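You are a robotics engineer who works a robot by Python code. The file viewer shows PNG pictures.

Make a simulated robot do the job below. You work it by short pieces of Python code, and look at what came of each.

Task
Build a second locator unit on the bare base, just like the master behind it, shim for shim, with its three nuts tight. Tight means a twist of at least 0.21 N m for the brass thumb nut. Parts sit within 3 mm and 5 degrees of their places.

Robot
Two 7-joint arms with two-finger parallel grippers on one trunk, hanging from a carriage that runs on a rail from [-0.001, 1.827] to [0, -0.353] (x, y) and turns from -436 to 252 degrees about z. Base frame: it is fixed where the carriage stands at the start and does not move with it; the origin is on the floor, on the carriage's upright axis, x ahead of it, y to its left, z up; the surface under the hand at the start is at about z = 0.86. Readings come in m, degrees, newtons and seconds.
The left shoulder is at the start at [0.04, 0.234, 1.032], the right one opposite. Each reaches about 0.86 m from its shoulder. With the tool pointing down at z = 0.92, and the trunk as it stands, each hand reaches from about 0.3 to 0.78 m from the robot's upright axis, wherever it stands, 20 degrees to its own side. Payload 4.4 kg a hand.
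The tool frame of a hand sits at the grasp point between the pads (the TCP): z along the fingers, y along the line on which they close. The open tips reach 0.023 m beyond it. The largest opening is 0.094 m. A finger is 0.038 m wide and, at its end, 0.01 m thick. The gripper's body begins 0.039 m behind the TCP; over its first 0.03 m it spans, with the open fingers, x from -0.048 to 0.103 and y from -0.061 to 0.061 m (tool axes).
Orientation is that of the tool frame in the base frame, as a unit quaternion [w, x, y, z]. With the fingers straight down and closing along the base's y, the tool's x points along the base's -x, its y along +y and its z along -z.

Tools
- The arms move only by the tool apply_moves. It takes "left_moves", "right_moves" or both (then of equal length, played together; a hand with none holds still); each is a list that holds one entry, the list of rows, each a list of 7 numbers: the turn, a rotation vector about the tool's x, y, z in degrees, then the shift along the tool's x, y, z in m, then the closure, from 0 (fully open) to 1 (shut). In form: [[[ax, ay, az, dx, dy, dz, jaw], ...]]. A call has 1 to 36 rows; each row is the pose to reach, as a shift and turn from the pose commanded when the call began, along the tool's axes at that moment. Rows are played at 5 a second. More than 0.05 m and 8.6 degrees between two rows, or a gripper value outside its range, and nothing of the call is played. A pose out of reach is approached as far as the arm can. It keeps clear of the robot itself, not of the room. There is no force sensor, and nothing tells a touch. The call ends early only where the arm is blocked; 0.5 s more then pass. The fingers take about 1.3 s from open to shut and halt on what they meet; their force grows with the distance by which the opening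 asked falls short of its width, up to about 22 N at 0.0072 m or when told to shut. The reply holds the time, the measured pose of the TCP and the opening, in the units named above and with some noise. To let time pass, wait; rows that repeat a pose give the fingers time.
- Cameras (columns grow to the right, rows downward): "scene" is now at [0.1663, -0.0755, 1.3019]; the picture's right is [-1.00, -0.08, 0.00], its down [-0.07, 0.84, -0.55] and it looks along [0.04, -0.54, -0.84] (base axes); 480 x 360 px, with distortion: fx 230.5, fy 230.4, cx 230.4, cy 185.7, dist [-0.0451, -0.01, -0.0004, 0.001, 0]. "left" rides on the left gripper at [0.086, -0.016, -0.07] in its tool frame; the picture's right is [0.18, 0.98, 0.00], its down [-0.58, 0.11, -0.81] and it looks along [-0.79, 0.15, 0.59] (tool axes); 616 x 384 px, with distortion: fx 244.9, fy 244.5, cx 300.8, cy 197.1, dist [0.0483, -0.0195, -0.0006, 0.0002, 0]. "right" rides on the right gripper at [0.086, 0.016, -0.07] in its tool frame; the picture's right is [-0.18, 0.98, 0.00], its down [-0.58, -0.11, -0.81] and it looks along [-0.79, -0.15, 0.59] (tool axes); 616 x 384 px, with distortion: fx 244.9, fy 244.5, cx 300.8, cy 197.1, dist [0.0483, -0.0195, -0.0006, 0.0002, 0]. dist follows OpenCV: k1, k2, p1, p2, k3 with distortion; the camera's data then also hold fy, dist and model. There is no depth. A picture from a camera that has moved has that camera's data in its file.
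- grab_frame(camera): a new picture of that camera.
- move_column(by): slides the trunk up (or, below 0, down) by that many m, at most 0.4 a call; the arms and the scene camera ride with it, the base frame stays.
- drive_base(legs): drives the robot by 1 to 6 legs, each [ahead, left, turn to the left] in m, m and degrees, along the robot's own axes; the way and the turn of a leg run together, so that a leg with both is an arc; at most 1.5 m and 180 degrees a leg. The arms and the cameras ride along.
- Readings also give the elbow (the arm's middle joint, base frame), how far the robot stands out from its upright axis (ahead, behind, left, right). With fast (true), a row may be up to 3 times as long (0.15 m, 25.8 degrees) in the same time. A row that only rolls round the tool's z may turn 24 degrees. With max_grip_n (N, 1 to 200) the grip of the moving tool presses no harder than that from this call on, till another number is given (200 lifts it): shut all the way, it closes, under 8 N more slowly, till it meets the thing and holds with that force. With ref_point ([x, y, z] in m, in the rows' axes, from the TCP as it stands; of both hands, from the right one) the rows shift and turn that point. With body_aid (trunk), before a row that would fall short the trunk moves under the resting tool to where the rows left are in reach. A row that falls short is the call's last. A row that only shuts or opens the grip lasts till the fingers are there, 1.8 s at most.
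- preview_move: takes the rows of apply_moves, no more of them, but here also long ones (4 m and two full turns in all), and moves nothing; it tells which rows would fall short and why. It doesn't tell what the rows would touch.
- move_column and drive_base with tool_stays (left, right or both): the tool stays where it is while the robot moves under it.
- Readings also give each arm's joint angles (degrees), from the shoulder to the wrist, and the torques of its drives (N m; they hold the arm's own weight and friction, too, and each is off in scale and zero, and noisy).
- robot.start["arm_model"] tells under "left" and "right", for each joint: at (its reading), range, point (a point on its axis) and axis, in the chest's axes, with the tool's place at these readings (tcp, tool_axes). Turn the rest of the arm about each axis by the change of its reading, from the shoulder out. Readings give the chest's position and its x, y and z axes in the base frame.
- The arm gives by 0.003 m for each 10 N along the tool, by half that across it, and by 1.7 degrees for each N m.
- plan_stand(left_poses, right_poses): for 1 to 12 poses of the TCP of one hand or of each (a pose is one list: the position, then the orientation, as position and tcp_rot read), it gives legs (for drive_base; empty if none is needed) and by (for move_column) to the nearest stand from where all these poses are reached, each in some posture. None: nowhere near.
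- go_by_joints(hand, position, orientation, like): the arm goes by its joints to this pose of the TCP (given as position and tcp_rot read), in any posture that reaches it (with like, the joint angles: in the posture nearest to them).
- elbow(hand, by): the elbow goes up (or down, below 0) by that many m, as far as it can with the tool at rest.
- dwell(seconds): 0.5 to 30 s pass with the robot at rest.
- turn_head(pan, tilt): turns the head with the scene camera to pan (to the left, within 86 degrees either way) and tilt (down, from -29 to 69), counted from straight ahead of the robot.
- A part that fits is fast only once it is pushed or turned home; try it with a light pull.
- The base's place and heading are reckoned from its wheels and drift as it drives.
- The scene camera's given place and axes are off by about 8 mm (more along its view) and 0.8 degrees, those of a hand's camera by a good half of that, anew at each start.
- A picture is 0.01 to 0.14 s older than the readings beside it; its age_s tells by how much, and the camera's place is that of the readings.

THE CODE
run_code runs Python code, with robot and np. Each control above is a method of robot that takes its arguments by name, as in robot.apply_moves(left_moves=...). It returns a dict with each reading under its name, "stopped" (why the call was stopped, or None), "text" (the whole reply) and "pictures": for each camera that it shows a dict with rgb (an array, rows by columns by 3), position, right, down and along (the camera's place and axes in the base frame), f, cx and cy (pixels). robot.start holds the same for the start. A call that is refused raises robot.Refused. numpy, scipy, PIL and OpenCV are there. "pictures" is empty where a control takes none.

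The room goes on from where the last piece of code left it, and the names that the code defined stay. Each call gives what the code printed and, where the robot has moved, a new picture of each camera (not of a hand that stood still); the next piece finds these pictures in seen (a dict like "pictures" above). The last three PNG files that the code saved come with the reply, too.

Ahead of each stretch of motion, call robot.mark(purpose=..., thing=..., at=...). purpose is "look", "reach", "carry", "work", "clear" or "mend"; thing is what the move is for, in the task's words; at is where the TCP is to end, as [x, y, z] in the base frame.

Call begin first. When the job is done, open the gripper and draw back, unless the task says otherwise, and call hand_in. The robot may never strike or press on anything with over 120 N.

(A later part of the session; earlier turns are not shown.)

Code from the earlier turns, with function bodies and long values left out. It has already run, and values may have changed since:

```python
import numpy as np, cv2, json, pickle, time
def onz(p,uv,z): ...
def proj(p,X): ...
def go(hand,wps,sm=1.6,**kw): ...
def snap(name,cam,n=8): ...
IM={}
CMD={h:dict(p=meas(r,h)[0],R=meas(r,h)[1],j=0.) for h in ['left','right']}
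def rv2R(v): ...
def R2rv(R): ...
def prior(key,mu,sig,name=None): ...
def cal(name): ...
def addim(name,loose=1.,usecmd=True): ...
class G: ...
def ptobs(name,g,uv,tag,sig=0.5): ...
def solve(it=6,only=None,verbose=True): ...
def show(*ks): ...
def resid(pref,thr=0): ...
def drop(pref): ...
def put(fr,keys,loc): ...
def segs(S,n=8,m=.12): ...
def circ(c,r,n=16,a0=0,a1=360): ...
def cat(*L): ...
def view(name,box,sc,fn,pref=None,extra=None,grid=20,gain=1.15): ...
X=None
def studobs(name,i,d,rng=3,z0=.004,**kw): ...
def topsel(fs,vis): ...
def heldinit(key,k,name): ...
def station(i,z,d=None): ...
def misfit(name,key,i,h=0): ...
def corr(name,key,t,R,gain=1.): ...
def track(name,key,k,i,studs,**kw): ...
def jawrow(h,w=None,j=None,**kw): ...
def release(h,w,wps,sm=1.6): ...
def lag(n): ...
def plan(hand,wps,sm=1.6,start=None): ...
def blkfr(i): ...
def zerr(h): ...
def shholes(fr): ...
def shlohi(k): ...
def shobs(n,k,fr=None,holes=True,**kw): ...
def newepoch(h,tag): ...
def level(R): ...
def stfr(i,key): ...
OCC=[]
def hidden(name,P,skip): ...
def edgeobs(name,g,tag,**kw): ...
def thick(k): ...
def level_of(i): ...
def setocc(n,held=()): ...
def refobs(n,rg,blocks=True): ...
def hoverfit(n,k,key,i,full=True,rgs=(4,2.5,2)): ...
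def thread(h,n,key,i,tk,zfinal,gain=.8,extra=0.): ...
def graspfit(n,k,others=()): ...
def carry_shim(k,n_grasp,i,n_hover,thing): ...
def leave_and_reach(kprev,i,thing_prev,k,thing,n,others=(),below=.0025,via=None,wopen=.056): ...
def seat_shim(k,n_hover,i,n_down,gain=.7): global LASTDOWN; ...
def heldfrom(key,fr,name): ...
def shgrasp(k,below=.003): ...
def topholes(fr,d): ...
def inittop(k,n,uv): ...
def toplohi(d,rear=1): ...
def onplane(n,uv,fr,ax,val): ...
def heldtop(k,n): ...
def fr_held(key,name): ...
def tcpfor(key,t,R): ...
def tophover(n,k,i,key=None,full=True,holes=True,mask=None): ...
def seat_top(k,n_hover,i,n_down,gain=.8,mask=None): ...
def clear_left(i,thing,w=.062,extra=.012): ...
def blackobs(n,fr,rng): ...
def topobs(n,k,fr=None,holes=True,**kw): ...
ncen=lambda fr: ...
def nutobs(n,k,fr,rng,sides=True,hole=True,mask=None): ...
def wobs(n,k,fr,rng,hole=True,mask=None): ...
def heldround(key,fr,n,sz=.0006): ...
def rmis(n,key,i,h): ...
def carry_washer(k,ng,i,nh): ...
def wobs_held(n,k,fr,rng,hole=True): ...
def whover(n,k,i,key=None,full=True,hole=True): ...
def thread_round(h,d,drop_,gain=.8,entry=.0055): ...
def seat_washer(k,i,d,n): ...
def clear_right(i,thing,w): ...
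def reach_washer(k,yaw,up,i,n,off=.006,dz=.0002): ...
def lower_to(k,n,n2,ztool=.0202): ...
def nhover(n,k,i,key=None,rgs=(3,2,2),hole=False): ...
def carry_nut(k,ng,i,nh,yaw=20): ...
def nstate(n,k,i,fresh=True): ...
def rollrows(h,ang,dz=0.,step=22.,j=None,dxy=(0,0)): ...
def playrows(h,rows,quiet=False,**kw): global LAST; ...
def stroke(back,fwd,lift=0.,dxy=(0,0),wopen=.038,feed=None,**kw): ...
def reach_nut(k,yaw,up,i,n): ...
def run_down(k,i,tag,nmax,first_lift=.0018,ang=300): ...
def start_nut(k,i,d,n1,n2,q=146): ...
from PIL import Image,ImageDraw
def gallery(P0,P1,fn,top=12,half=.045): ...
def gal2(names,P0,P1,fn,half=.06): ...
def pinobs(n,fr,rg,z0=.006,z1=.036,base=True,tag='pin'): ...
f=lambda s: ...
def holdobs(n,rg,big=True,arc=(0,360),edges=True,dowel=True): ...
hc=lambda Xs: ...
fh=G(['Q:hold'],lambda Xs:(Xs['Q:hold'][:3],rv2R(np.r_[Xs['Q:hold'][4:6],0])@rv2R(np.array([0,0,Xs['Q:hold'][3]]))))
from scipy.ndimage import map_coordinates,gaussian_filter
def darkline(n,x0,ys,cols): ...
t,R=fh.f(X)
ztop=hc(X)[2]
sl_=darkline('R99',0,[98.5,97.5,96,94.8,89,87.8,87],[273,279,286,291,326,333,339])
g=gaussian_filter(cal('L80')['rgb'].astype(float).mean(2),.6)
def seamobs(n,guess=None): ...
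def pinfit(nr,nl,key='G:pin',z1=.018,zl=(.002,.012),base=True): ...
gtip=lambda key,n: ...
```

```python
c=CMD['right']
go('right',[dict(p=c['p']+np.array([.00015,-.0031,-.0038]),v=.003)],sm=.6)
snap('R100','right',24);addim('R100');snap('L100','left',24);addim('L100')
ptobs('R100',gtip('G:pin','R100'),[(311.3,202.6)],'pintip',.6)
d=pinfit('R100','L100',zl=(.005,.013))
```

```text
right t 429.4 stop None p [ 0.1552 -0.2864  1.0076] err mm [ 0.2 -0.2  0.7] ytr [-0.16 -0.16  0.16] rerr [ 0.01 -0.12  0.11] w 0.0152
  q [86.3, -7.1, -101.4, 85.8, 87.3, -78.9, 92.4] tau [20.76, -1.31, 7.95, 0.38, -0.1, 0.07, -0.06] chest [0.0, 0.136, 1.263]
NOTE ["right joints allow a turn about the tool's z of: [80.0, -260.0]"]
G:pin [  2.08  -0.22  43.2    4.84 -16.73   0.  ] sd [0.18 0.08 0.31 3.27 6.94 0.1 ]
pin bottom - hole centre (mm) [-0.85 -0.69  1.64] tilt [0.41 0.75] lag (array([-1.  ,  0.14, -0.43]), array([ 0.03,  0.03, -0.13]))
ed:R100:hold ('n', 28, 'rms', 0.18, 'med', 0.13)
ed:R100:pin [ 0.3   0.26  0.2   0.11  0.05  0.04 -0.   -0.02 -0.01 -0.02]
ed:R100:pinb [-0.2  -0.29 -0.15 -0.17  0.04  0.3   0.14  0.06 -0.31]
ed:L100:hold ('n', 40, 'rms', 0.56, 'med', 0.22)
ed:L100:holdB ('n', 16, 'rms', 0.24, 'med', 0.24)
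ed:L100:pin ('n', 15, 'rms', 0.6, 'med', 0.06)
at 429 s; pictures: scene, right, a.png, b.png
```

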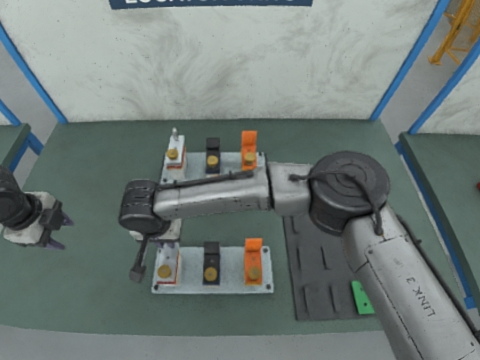

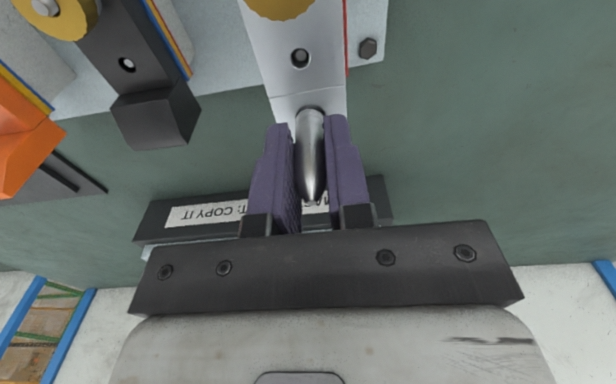

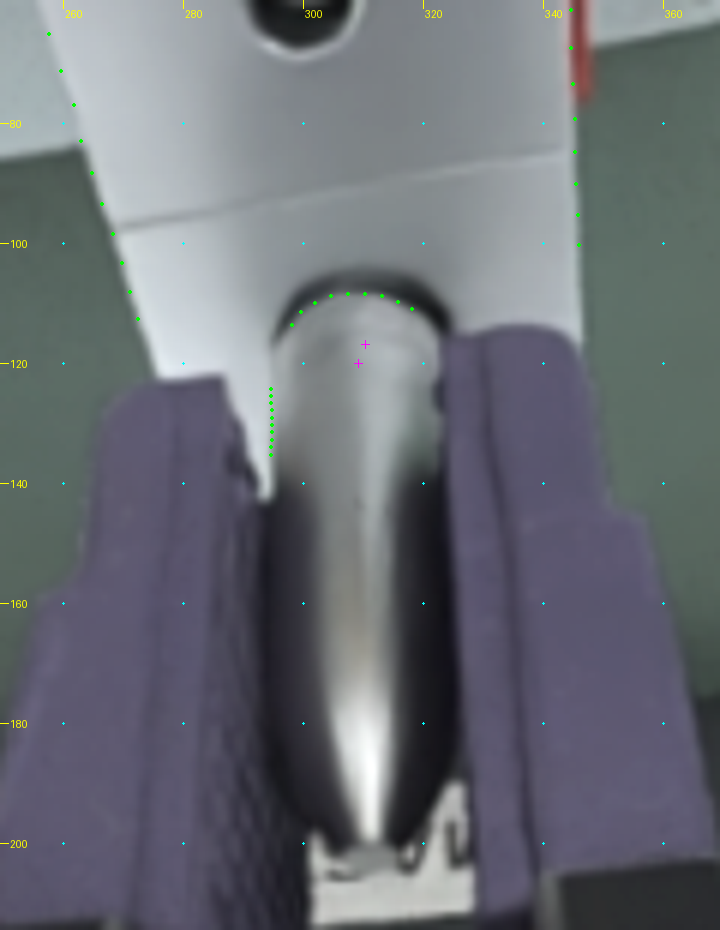

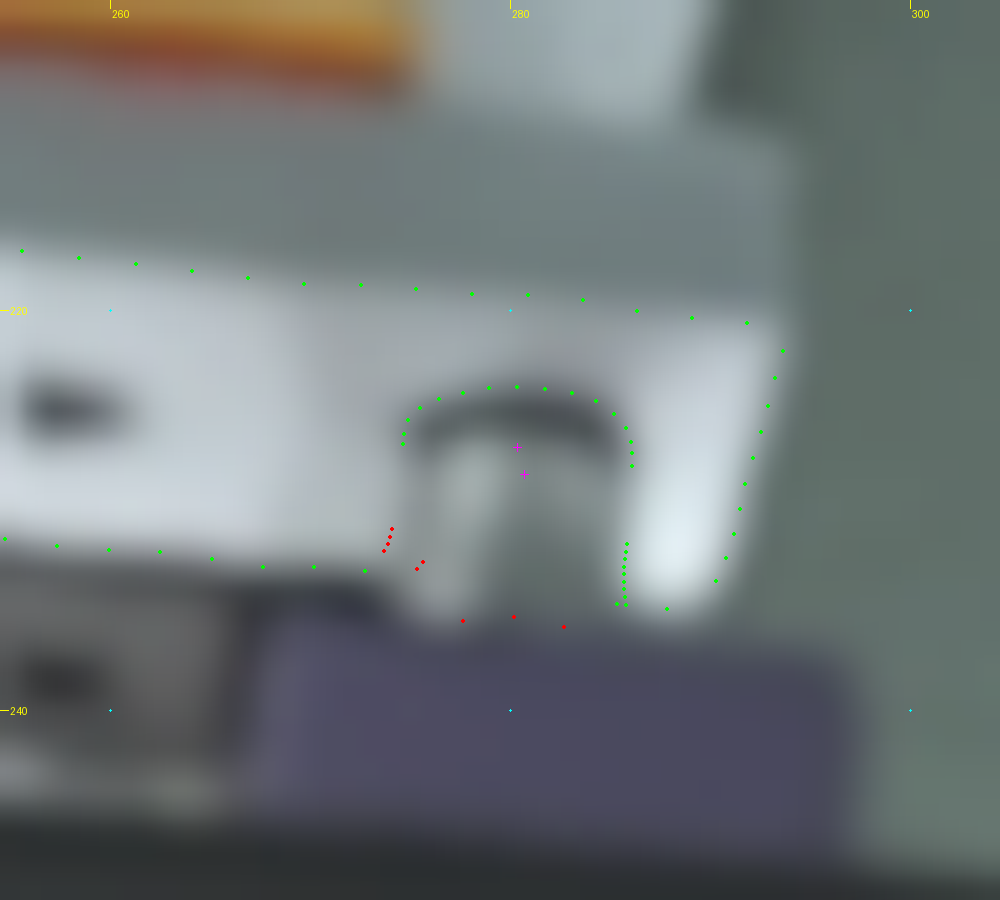

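```python
c=CMD['right'];p1=c['p']+np.array([.0006,.0005,-.0006]);p2=np.r_[p1[:2],c['p'][2]-d[2]-.006];pf=np.r_[p1[:2],c['p'][2]-d[2]-.0145]
go('right',[dict(p=p1,v=.002),dict(p=p2,v=.003)],sm=.6);e=zerr('right');print('entry lag',e*1000)
if e[2]<.002:
    robot.mark(purpose="work",thing="locating pin",at=pf.tolist())
    go('right',[dict(p=pf,v=.003)],sm=.8);e=zerr('right');print('seat lag',e*1000)
snap('R101','right',24);addim('R101',usecmd=False);snap('L101','left',24);addim('L101')
view('R101',(230,40,390,220),5,'a.png');view('L101',(245,200,315,250),14,'b.png')
```

```text
right t 430.4 stop None p [ 0.1556 -0.2848  1.0001] err mm [0.  0.9 0.8] ytr [-0.16 -0.16  0.16] rerr [ 0.01 -0.12  0.11] w 0.0152
  q [85.6, -7.3, -101.9, 85.3, 86.7, -78.5, 92.4] tau [20.46, -1.32, 8.33, 1.26, 0.03, 0.08, -0.03] chest [0.0, 0.136, 1.263]
NOTE ["right joints allow a turn about the tool's z of: [80.0, -260.0]"]
entry lag [-1.0207  0.0723  0.2306]
right t 431.5 stop None p [ 0.1541 -0.287   0.9928] err mm [-1.5 -1.3  2. ] ytr [-0.16 -0.16  0.16] rerr [ 0.01 -0.12  0.11] w 0.0152
  q [84.9, -7.4, -102.4, 84.9, 86.1, -78.0, 92.2] tau [19.95, -1.32, 7.37, 0.74, -0.08, 0.04, -0.04] chest [0.0, 0.136, 1.2631]
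NOTE ["right joints allow a turn about the tool's z of: [80.0, -260.0]"]
seat lag [-1.6361 -0.537   1.5418]
at 431 s; pictures: scene, right, a.png, b.png
```

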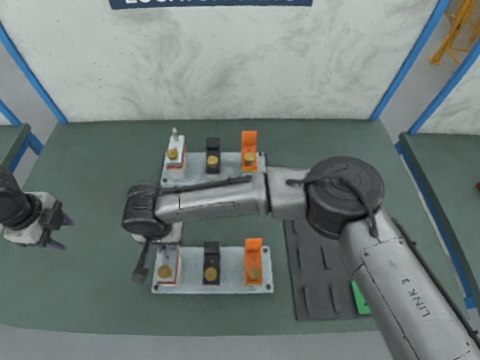

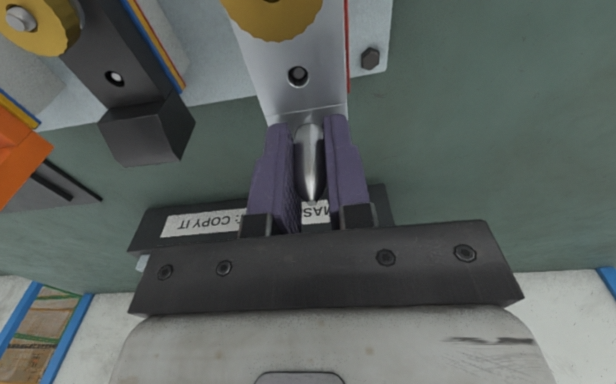

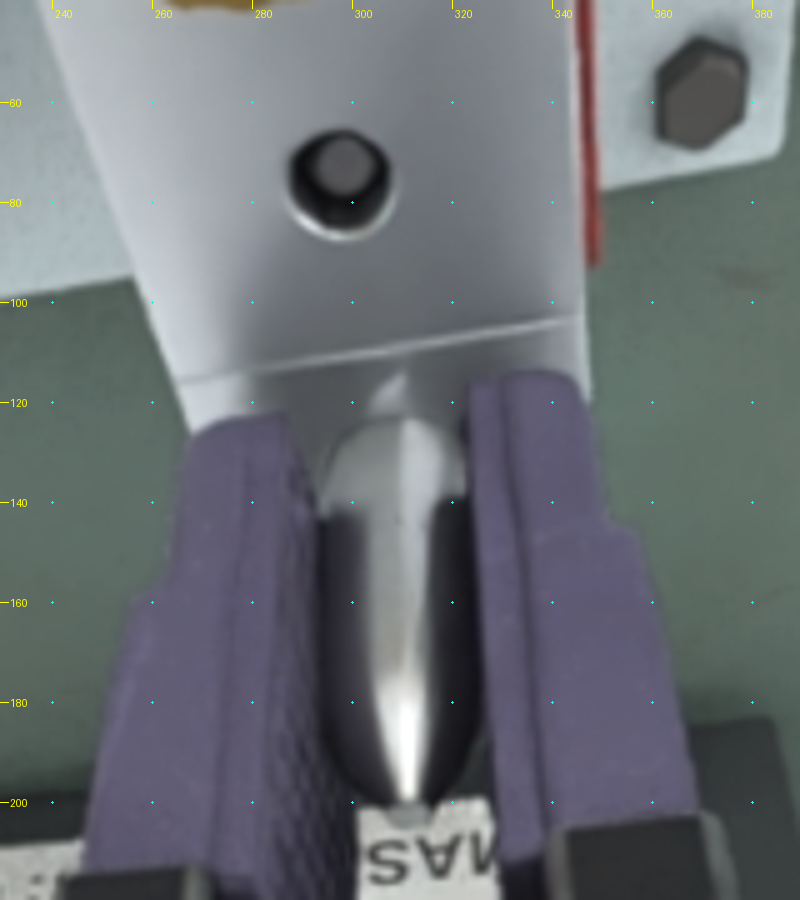

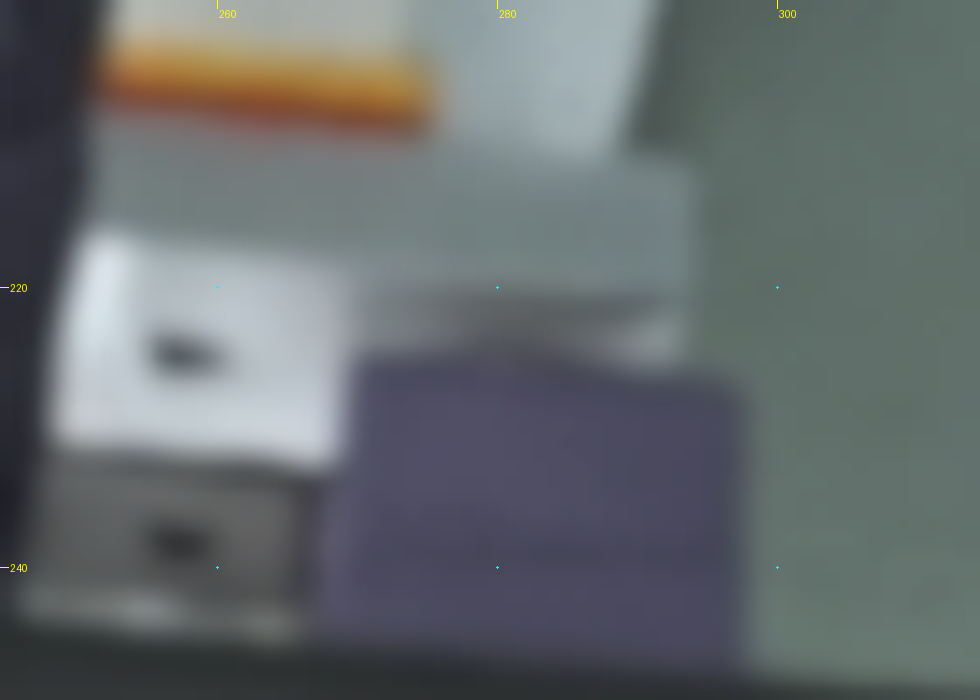

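```python
c=CMD['right']
go('right',[dict(p=c['p']+[0.0003,0,-.002],v=.002)],sm=.6);e=zerr('right');print('lag',e*1000)
snap('R102','right',24);addim('R102',usecmd=False)
for n in['R101','R102']:
    for rg in[3,2]:
        setocc(n);OCC[:]=[o for o in OCC if o[0]=='finger']
        edgeobs(n,put(fh,['dH'],lambda Xs:cat(segs([[[-.036,s*Xs['dH'][2]/2,Xs['dH'][3]],[-.005,s*Xs['dH'][2]/2,Xs['dH'][3]]] for s in(-1,1)],14,.04))),'hold',rng=rg,neff=12);OCC.clear()
        refobs(n,rg,blocks=False)
        solve(2,only=['T:'+n],verbose=False)
    print(n,(fr_held('G:pin',n).f(X)[0]-hc(X))*1000)
side_=np.hstack([cal(n)['rgb'][60:220,240:380] for n in['R100','R101','R102']]).astype(np.uint8)
Image.fromarray(side_).resize((420*3,160*3),Image.BICUBIC).save('a.png')
```

```text
right t 431.9 stop None p [ 0.1541 -0.2871  0.9928] err mm [-1.8 -1.4  4. ] ytr [-0.16 -0.16  0.16] rerr [ 0.01 -0.12  0.11] w 0.0152
  q [84.9, -7.4, -102.3, 84.9, 86.1, -78.0, 92.2] tau [18.65, -1.12, 5.69, 0.11, -0.2, 0.2, -0.06] chest [0.0, 0.1359, 1.2631]
NOTE ["right joints allow a turn about the tool's z of: [80.0, -260.0]"]
lag [-1.968  -0.5785  3.4811]
R101 [ -0.2979   0.224  -12.9284]
R102 [ -0.2858   0.2322 -12.9355]
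at 432 s; pictures: scene, a.png
```

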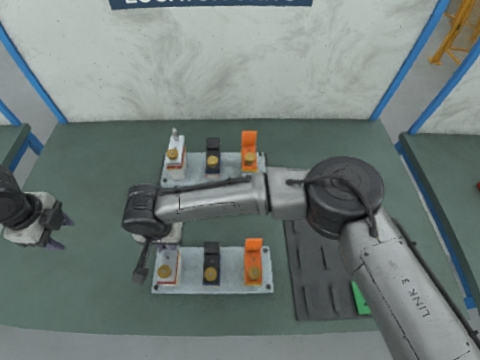

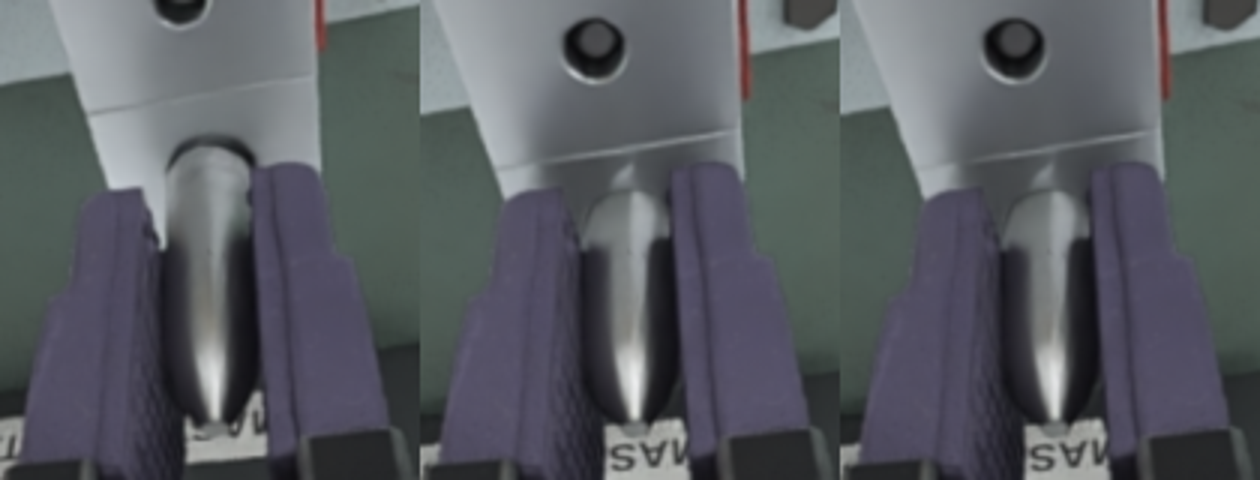

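```python
c=CMD['right'];pe=np.array([-.25,-.29,1.09])
robot.mark(purpose="clear",thing="locating pin",at=pe.tolist())
release('right',.05,[dict(p=np.r_[c['p'][:2],1.045],v=.03),dict(p=[.10,-.287,1.08],v=.04),dict(p=pe,v=.045)])
snap('S103','scene',32);snap('L103','left',24);addim('L103');snap('R103','right',8)
im=cal('S103')['rgb'] if 'T:S103' in X else IM['S103']['rgb'] if 'rgb' in IM['S103'] else None
print(IM['S103'].keys())
view('L103',(245,195,325,255),12,'b.png',extra=[hc(X)])
```

```text
right t 436.4 stop None p [-0.2515 -0.2892  1.09  ] err mm [-1.5  0.8  0. ] ytr [-0.08 -0.16  0.16] rerr [ 0.01 -0.12  0.03] w 0.0504
  q [96.5, 56.1, -100.1, 123.2, 90.7, -84.3, 65.7] tau [16.89, -1.89, 7.21, -0.03, -0.06, -0.11, 0.03] chest [0.0, 0.136, 1.2633]
NOTE ["right joints allow a turn about the tool's z of: [100.0, -230.0]"]
dict_keys(['position', 'right', 'down', 'along', 'f', 'cx', 'cy', 'fy', 'dist', 'model', 'age_s', 'rgb', 'g', 'cam', 'r'])
at 436 s; pictures: scene, right, b.png
```

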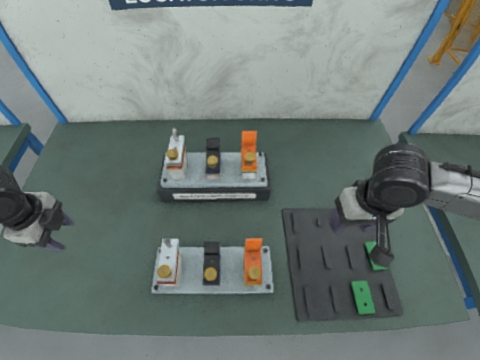

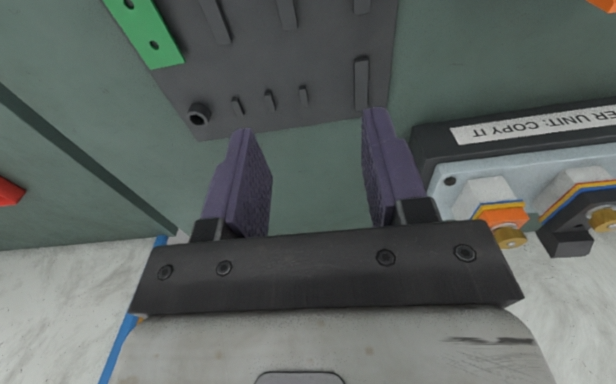

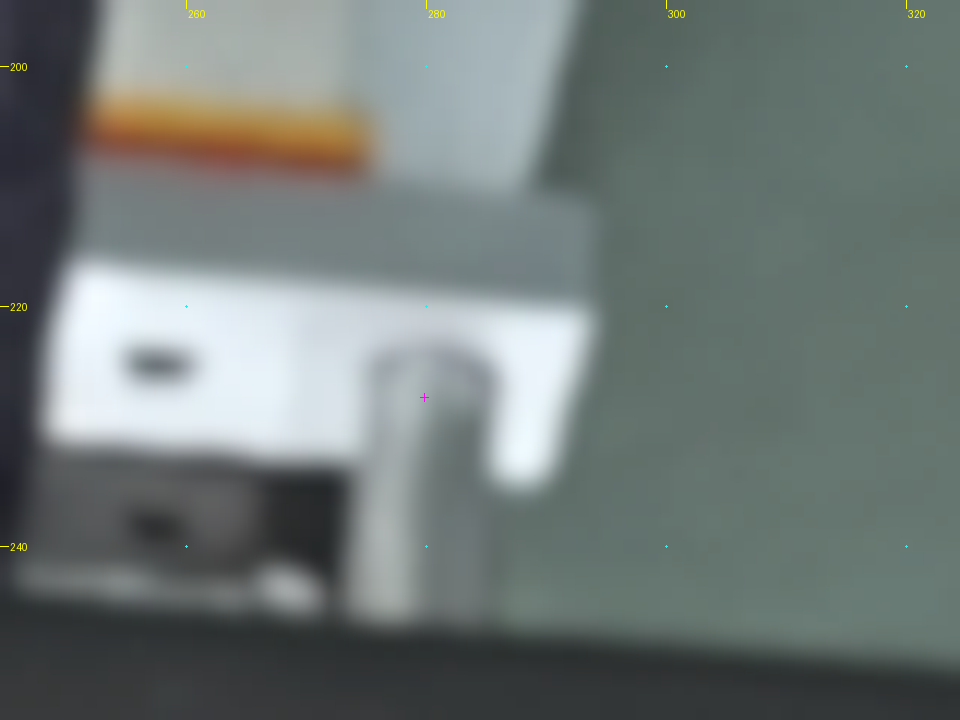

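```python
im=IM['S103']['rgb'].astype(np.uint8)
Image.fromarray(im[115:305,135:295]).resize((160*6,190*6),Image.BICUBIC).save('a.png')
im=np.clip(IM['R103']['rgb']*1.15,0,255).astype(np.uint8)
Image.fromarray(im[150:270,440:616][::-1,::-1]).resize((176*7,120*7),Image.BICUBIC).save('b.png')
addim('S103');c=cal('S103')
print('pin tip predicted in scene',proj(c,hc(X)+[0,0,.0445]),'master',proj(c,X['p:mpin']))
# side-by-side crops of the shim edges of the copy, from pictures taken on the way
T=[]
for n,box in[('L88',(50,60,240,250)),('L88',(260,0,450,190)),('L93',(170,0,380,210))]:
    a=np.clip(IM[n]['rgb']*1.15,0,255).astype(np.uint8)[box[1]:box[3],box[0]:box[2]][::-1,::-1];T.append(np.array(Image.fromarray(a).resize((480,480),Image.BICUBIC)))
Image.fromarray(np.hstack(T)).save('c.png')
```

```text
pin tip predicted in scene [164.5607 238.5337] master [173.2073 128.2274]
at 436 s; pictures: a.png, b.png, c.png
```

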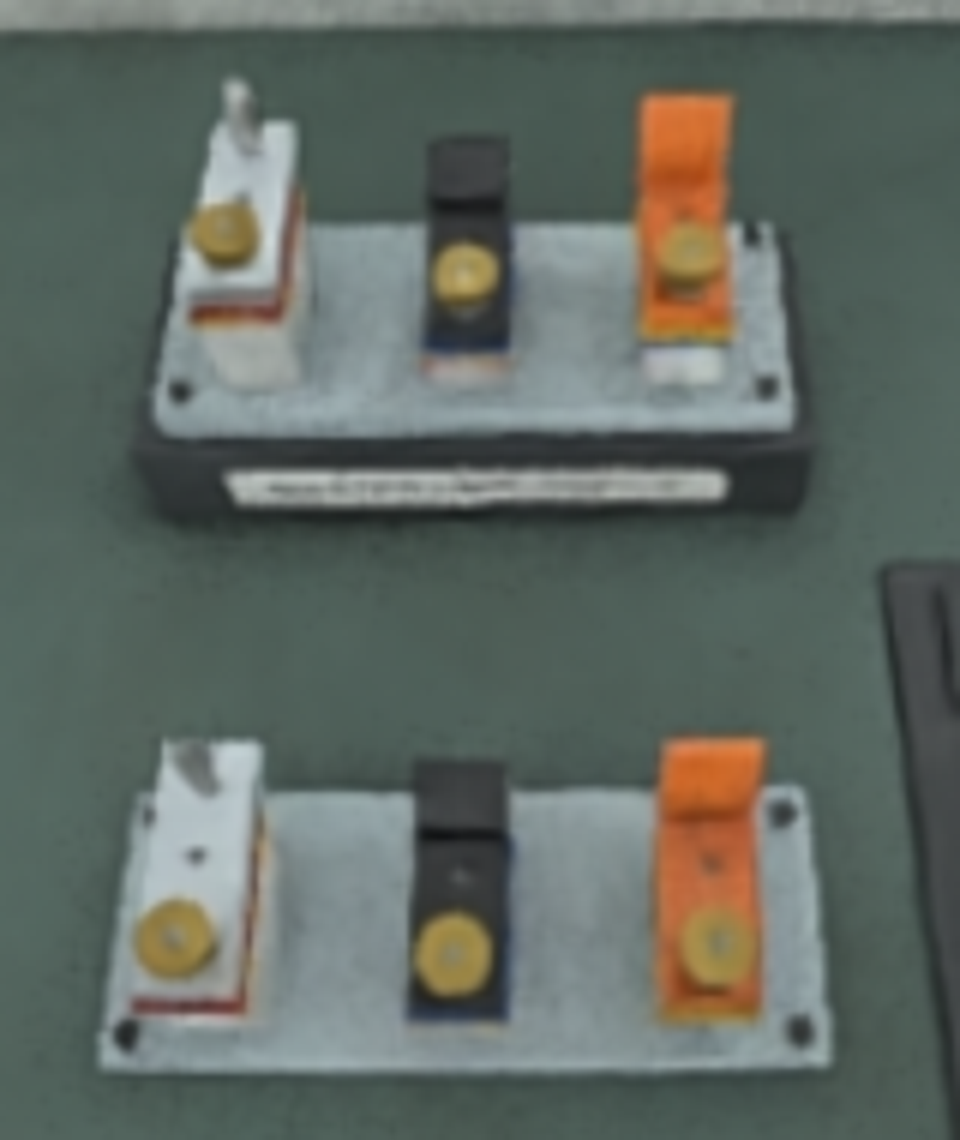

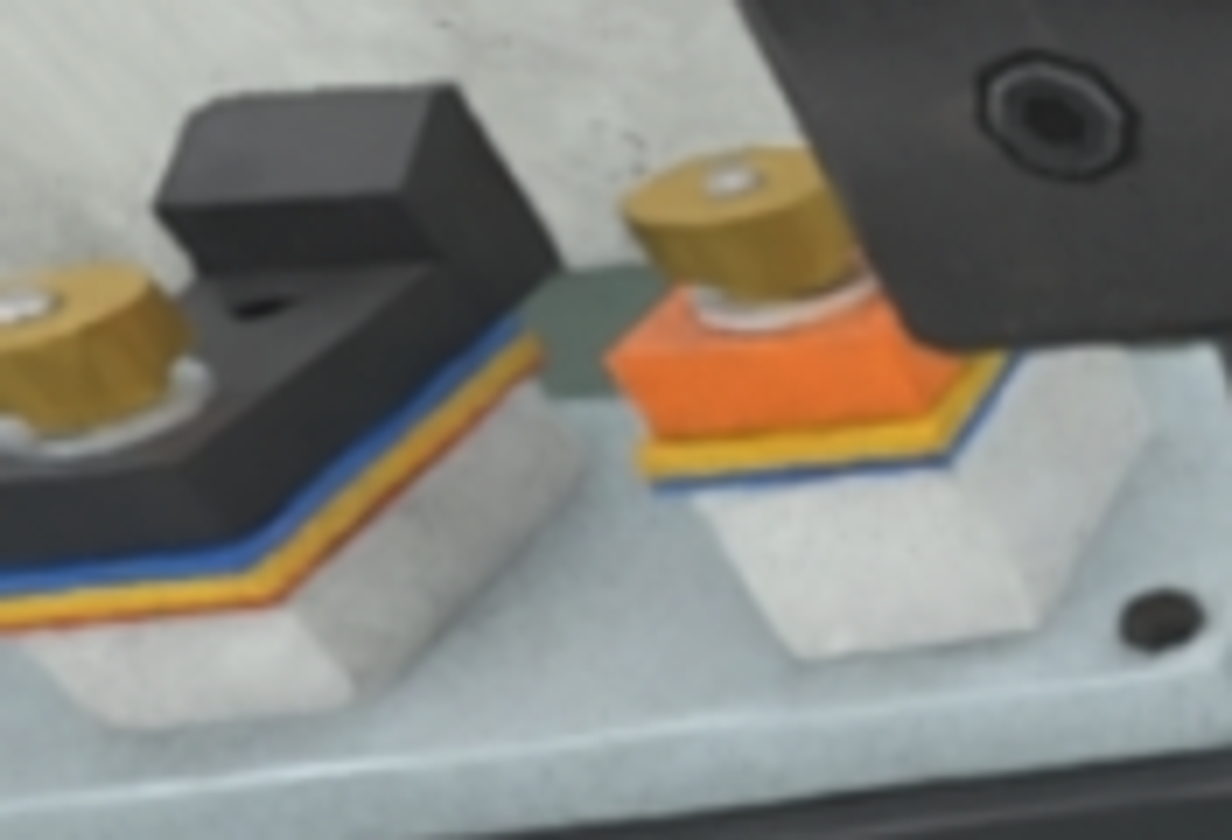

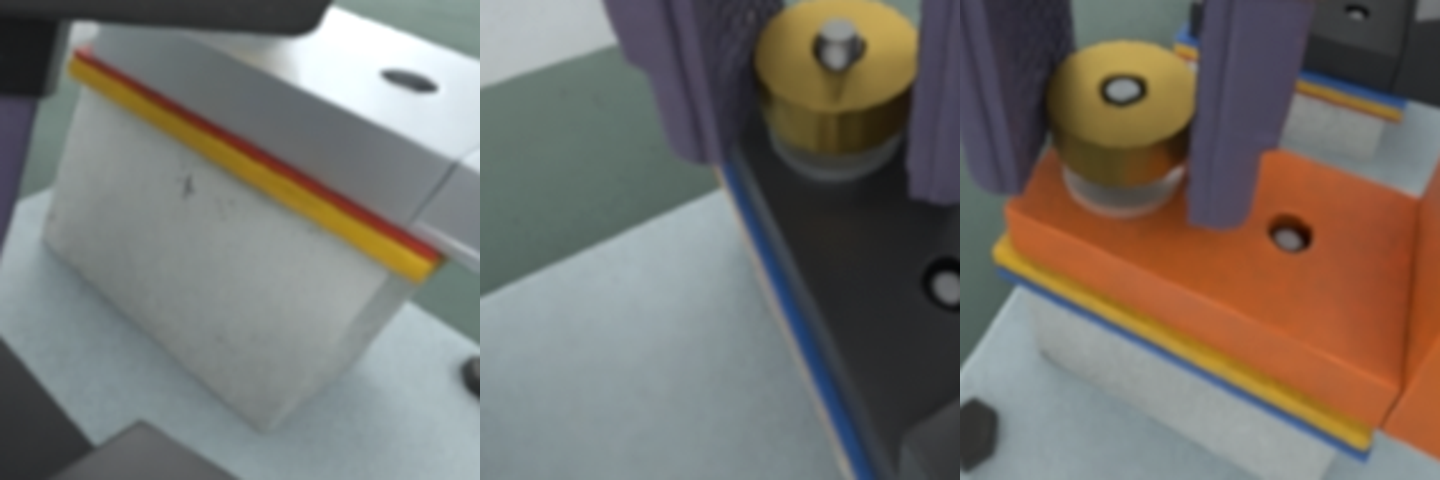

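Request:
hand_in()

```text
Handed in.
```

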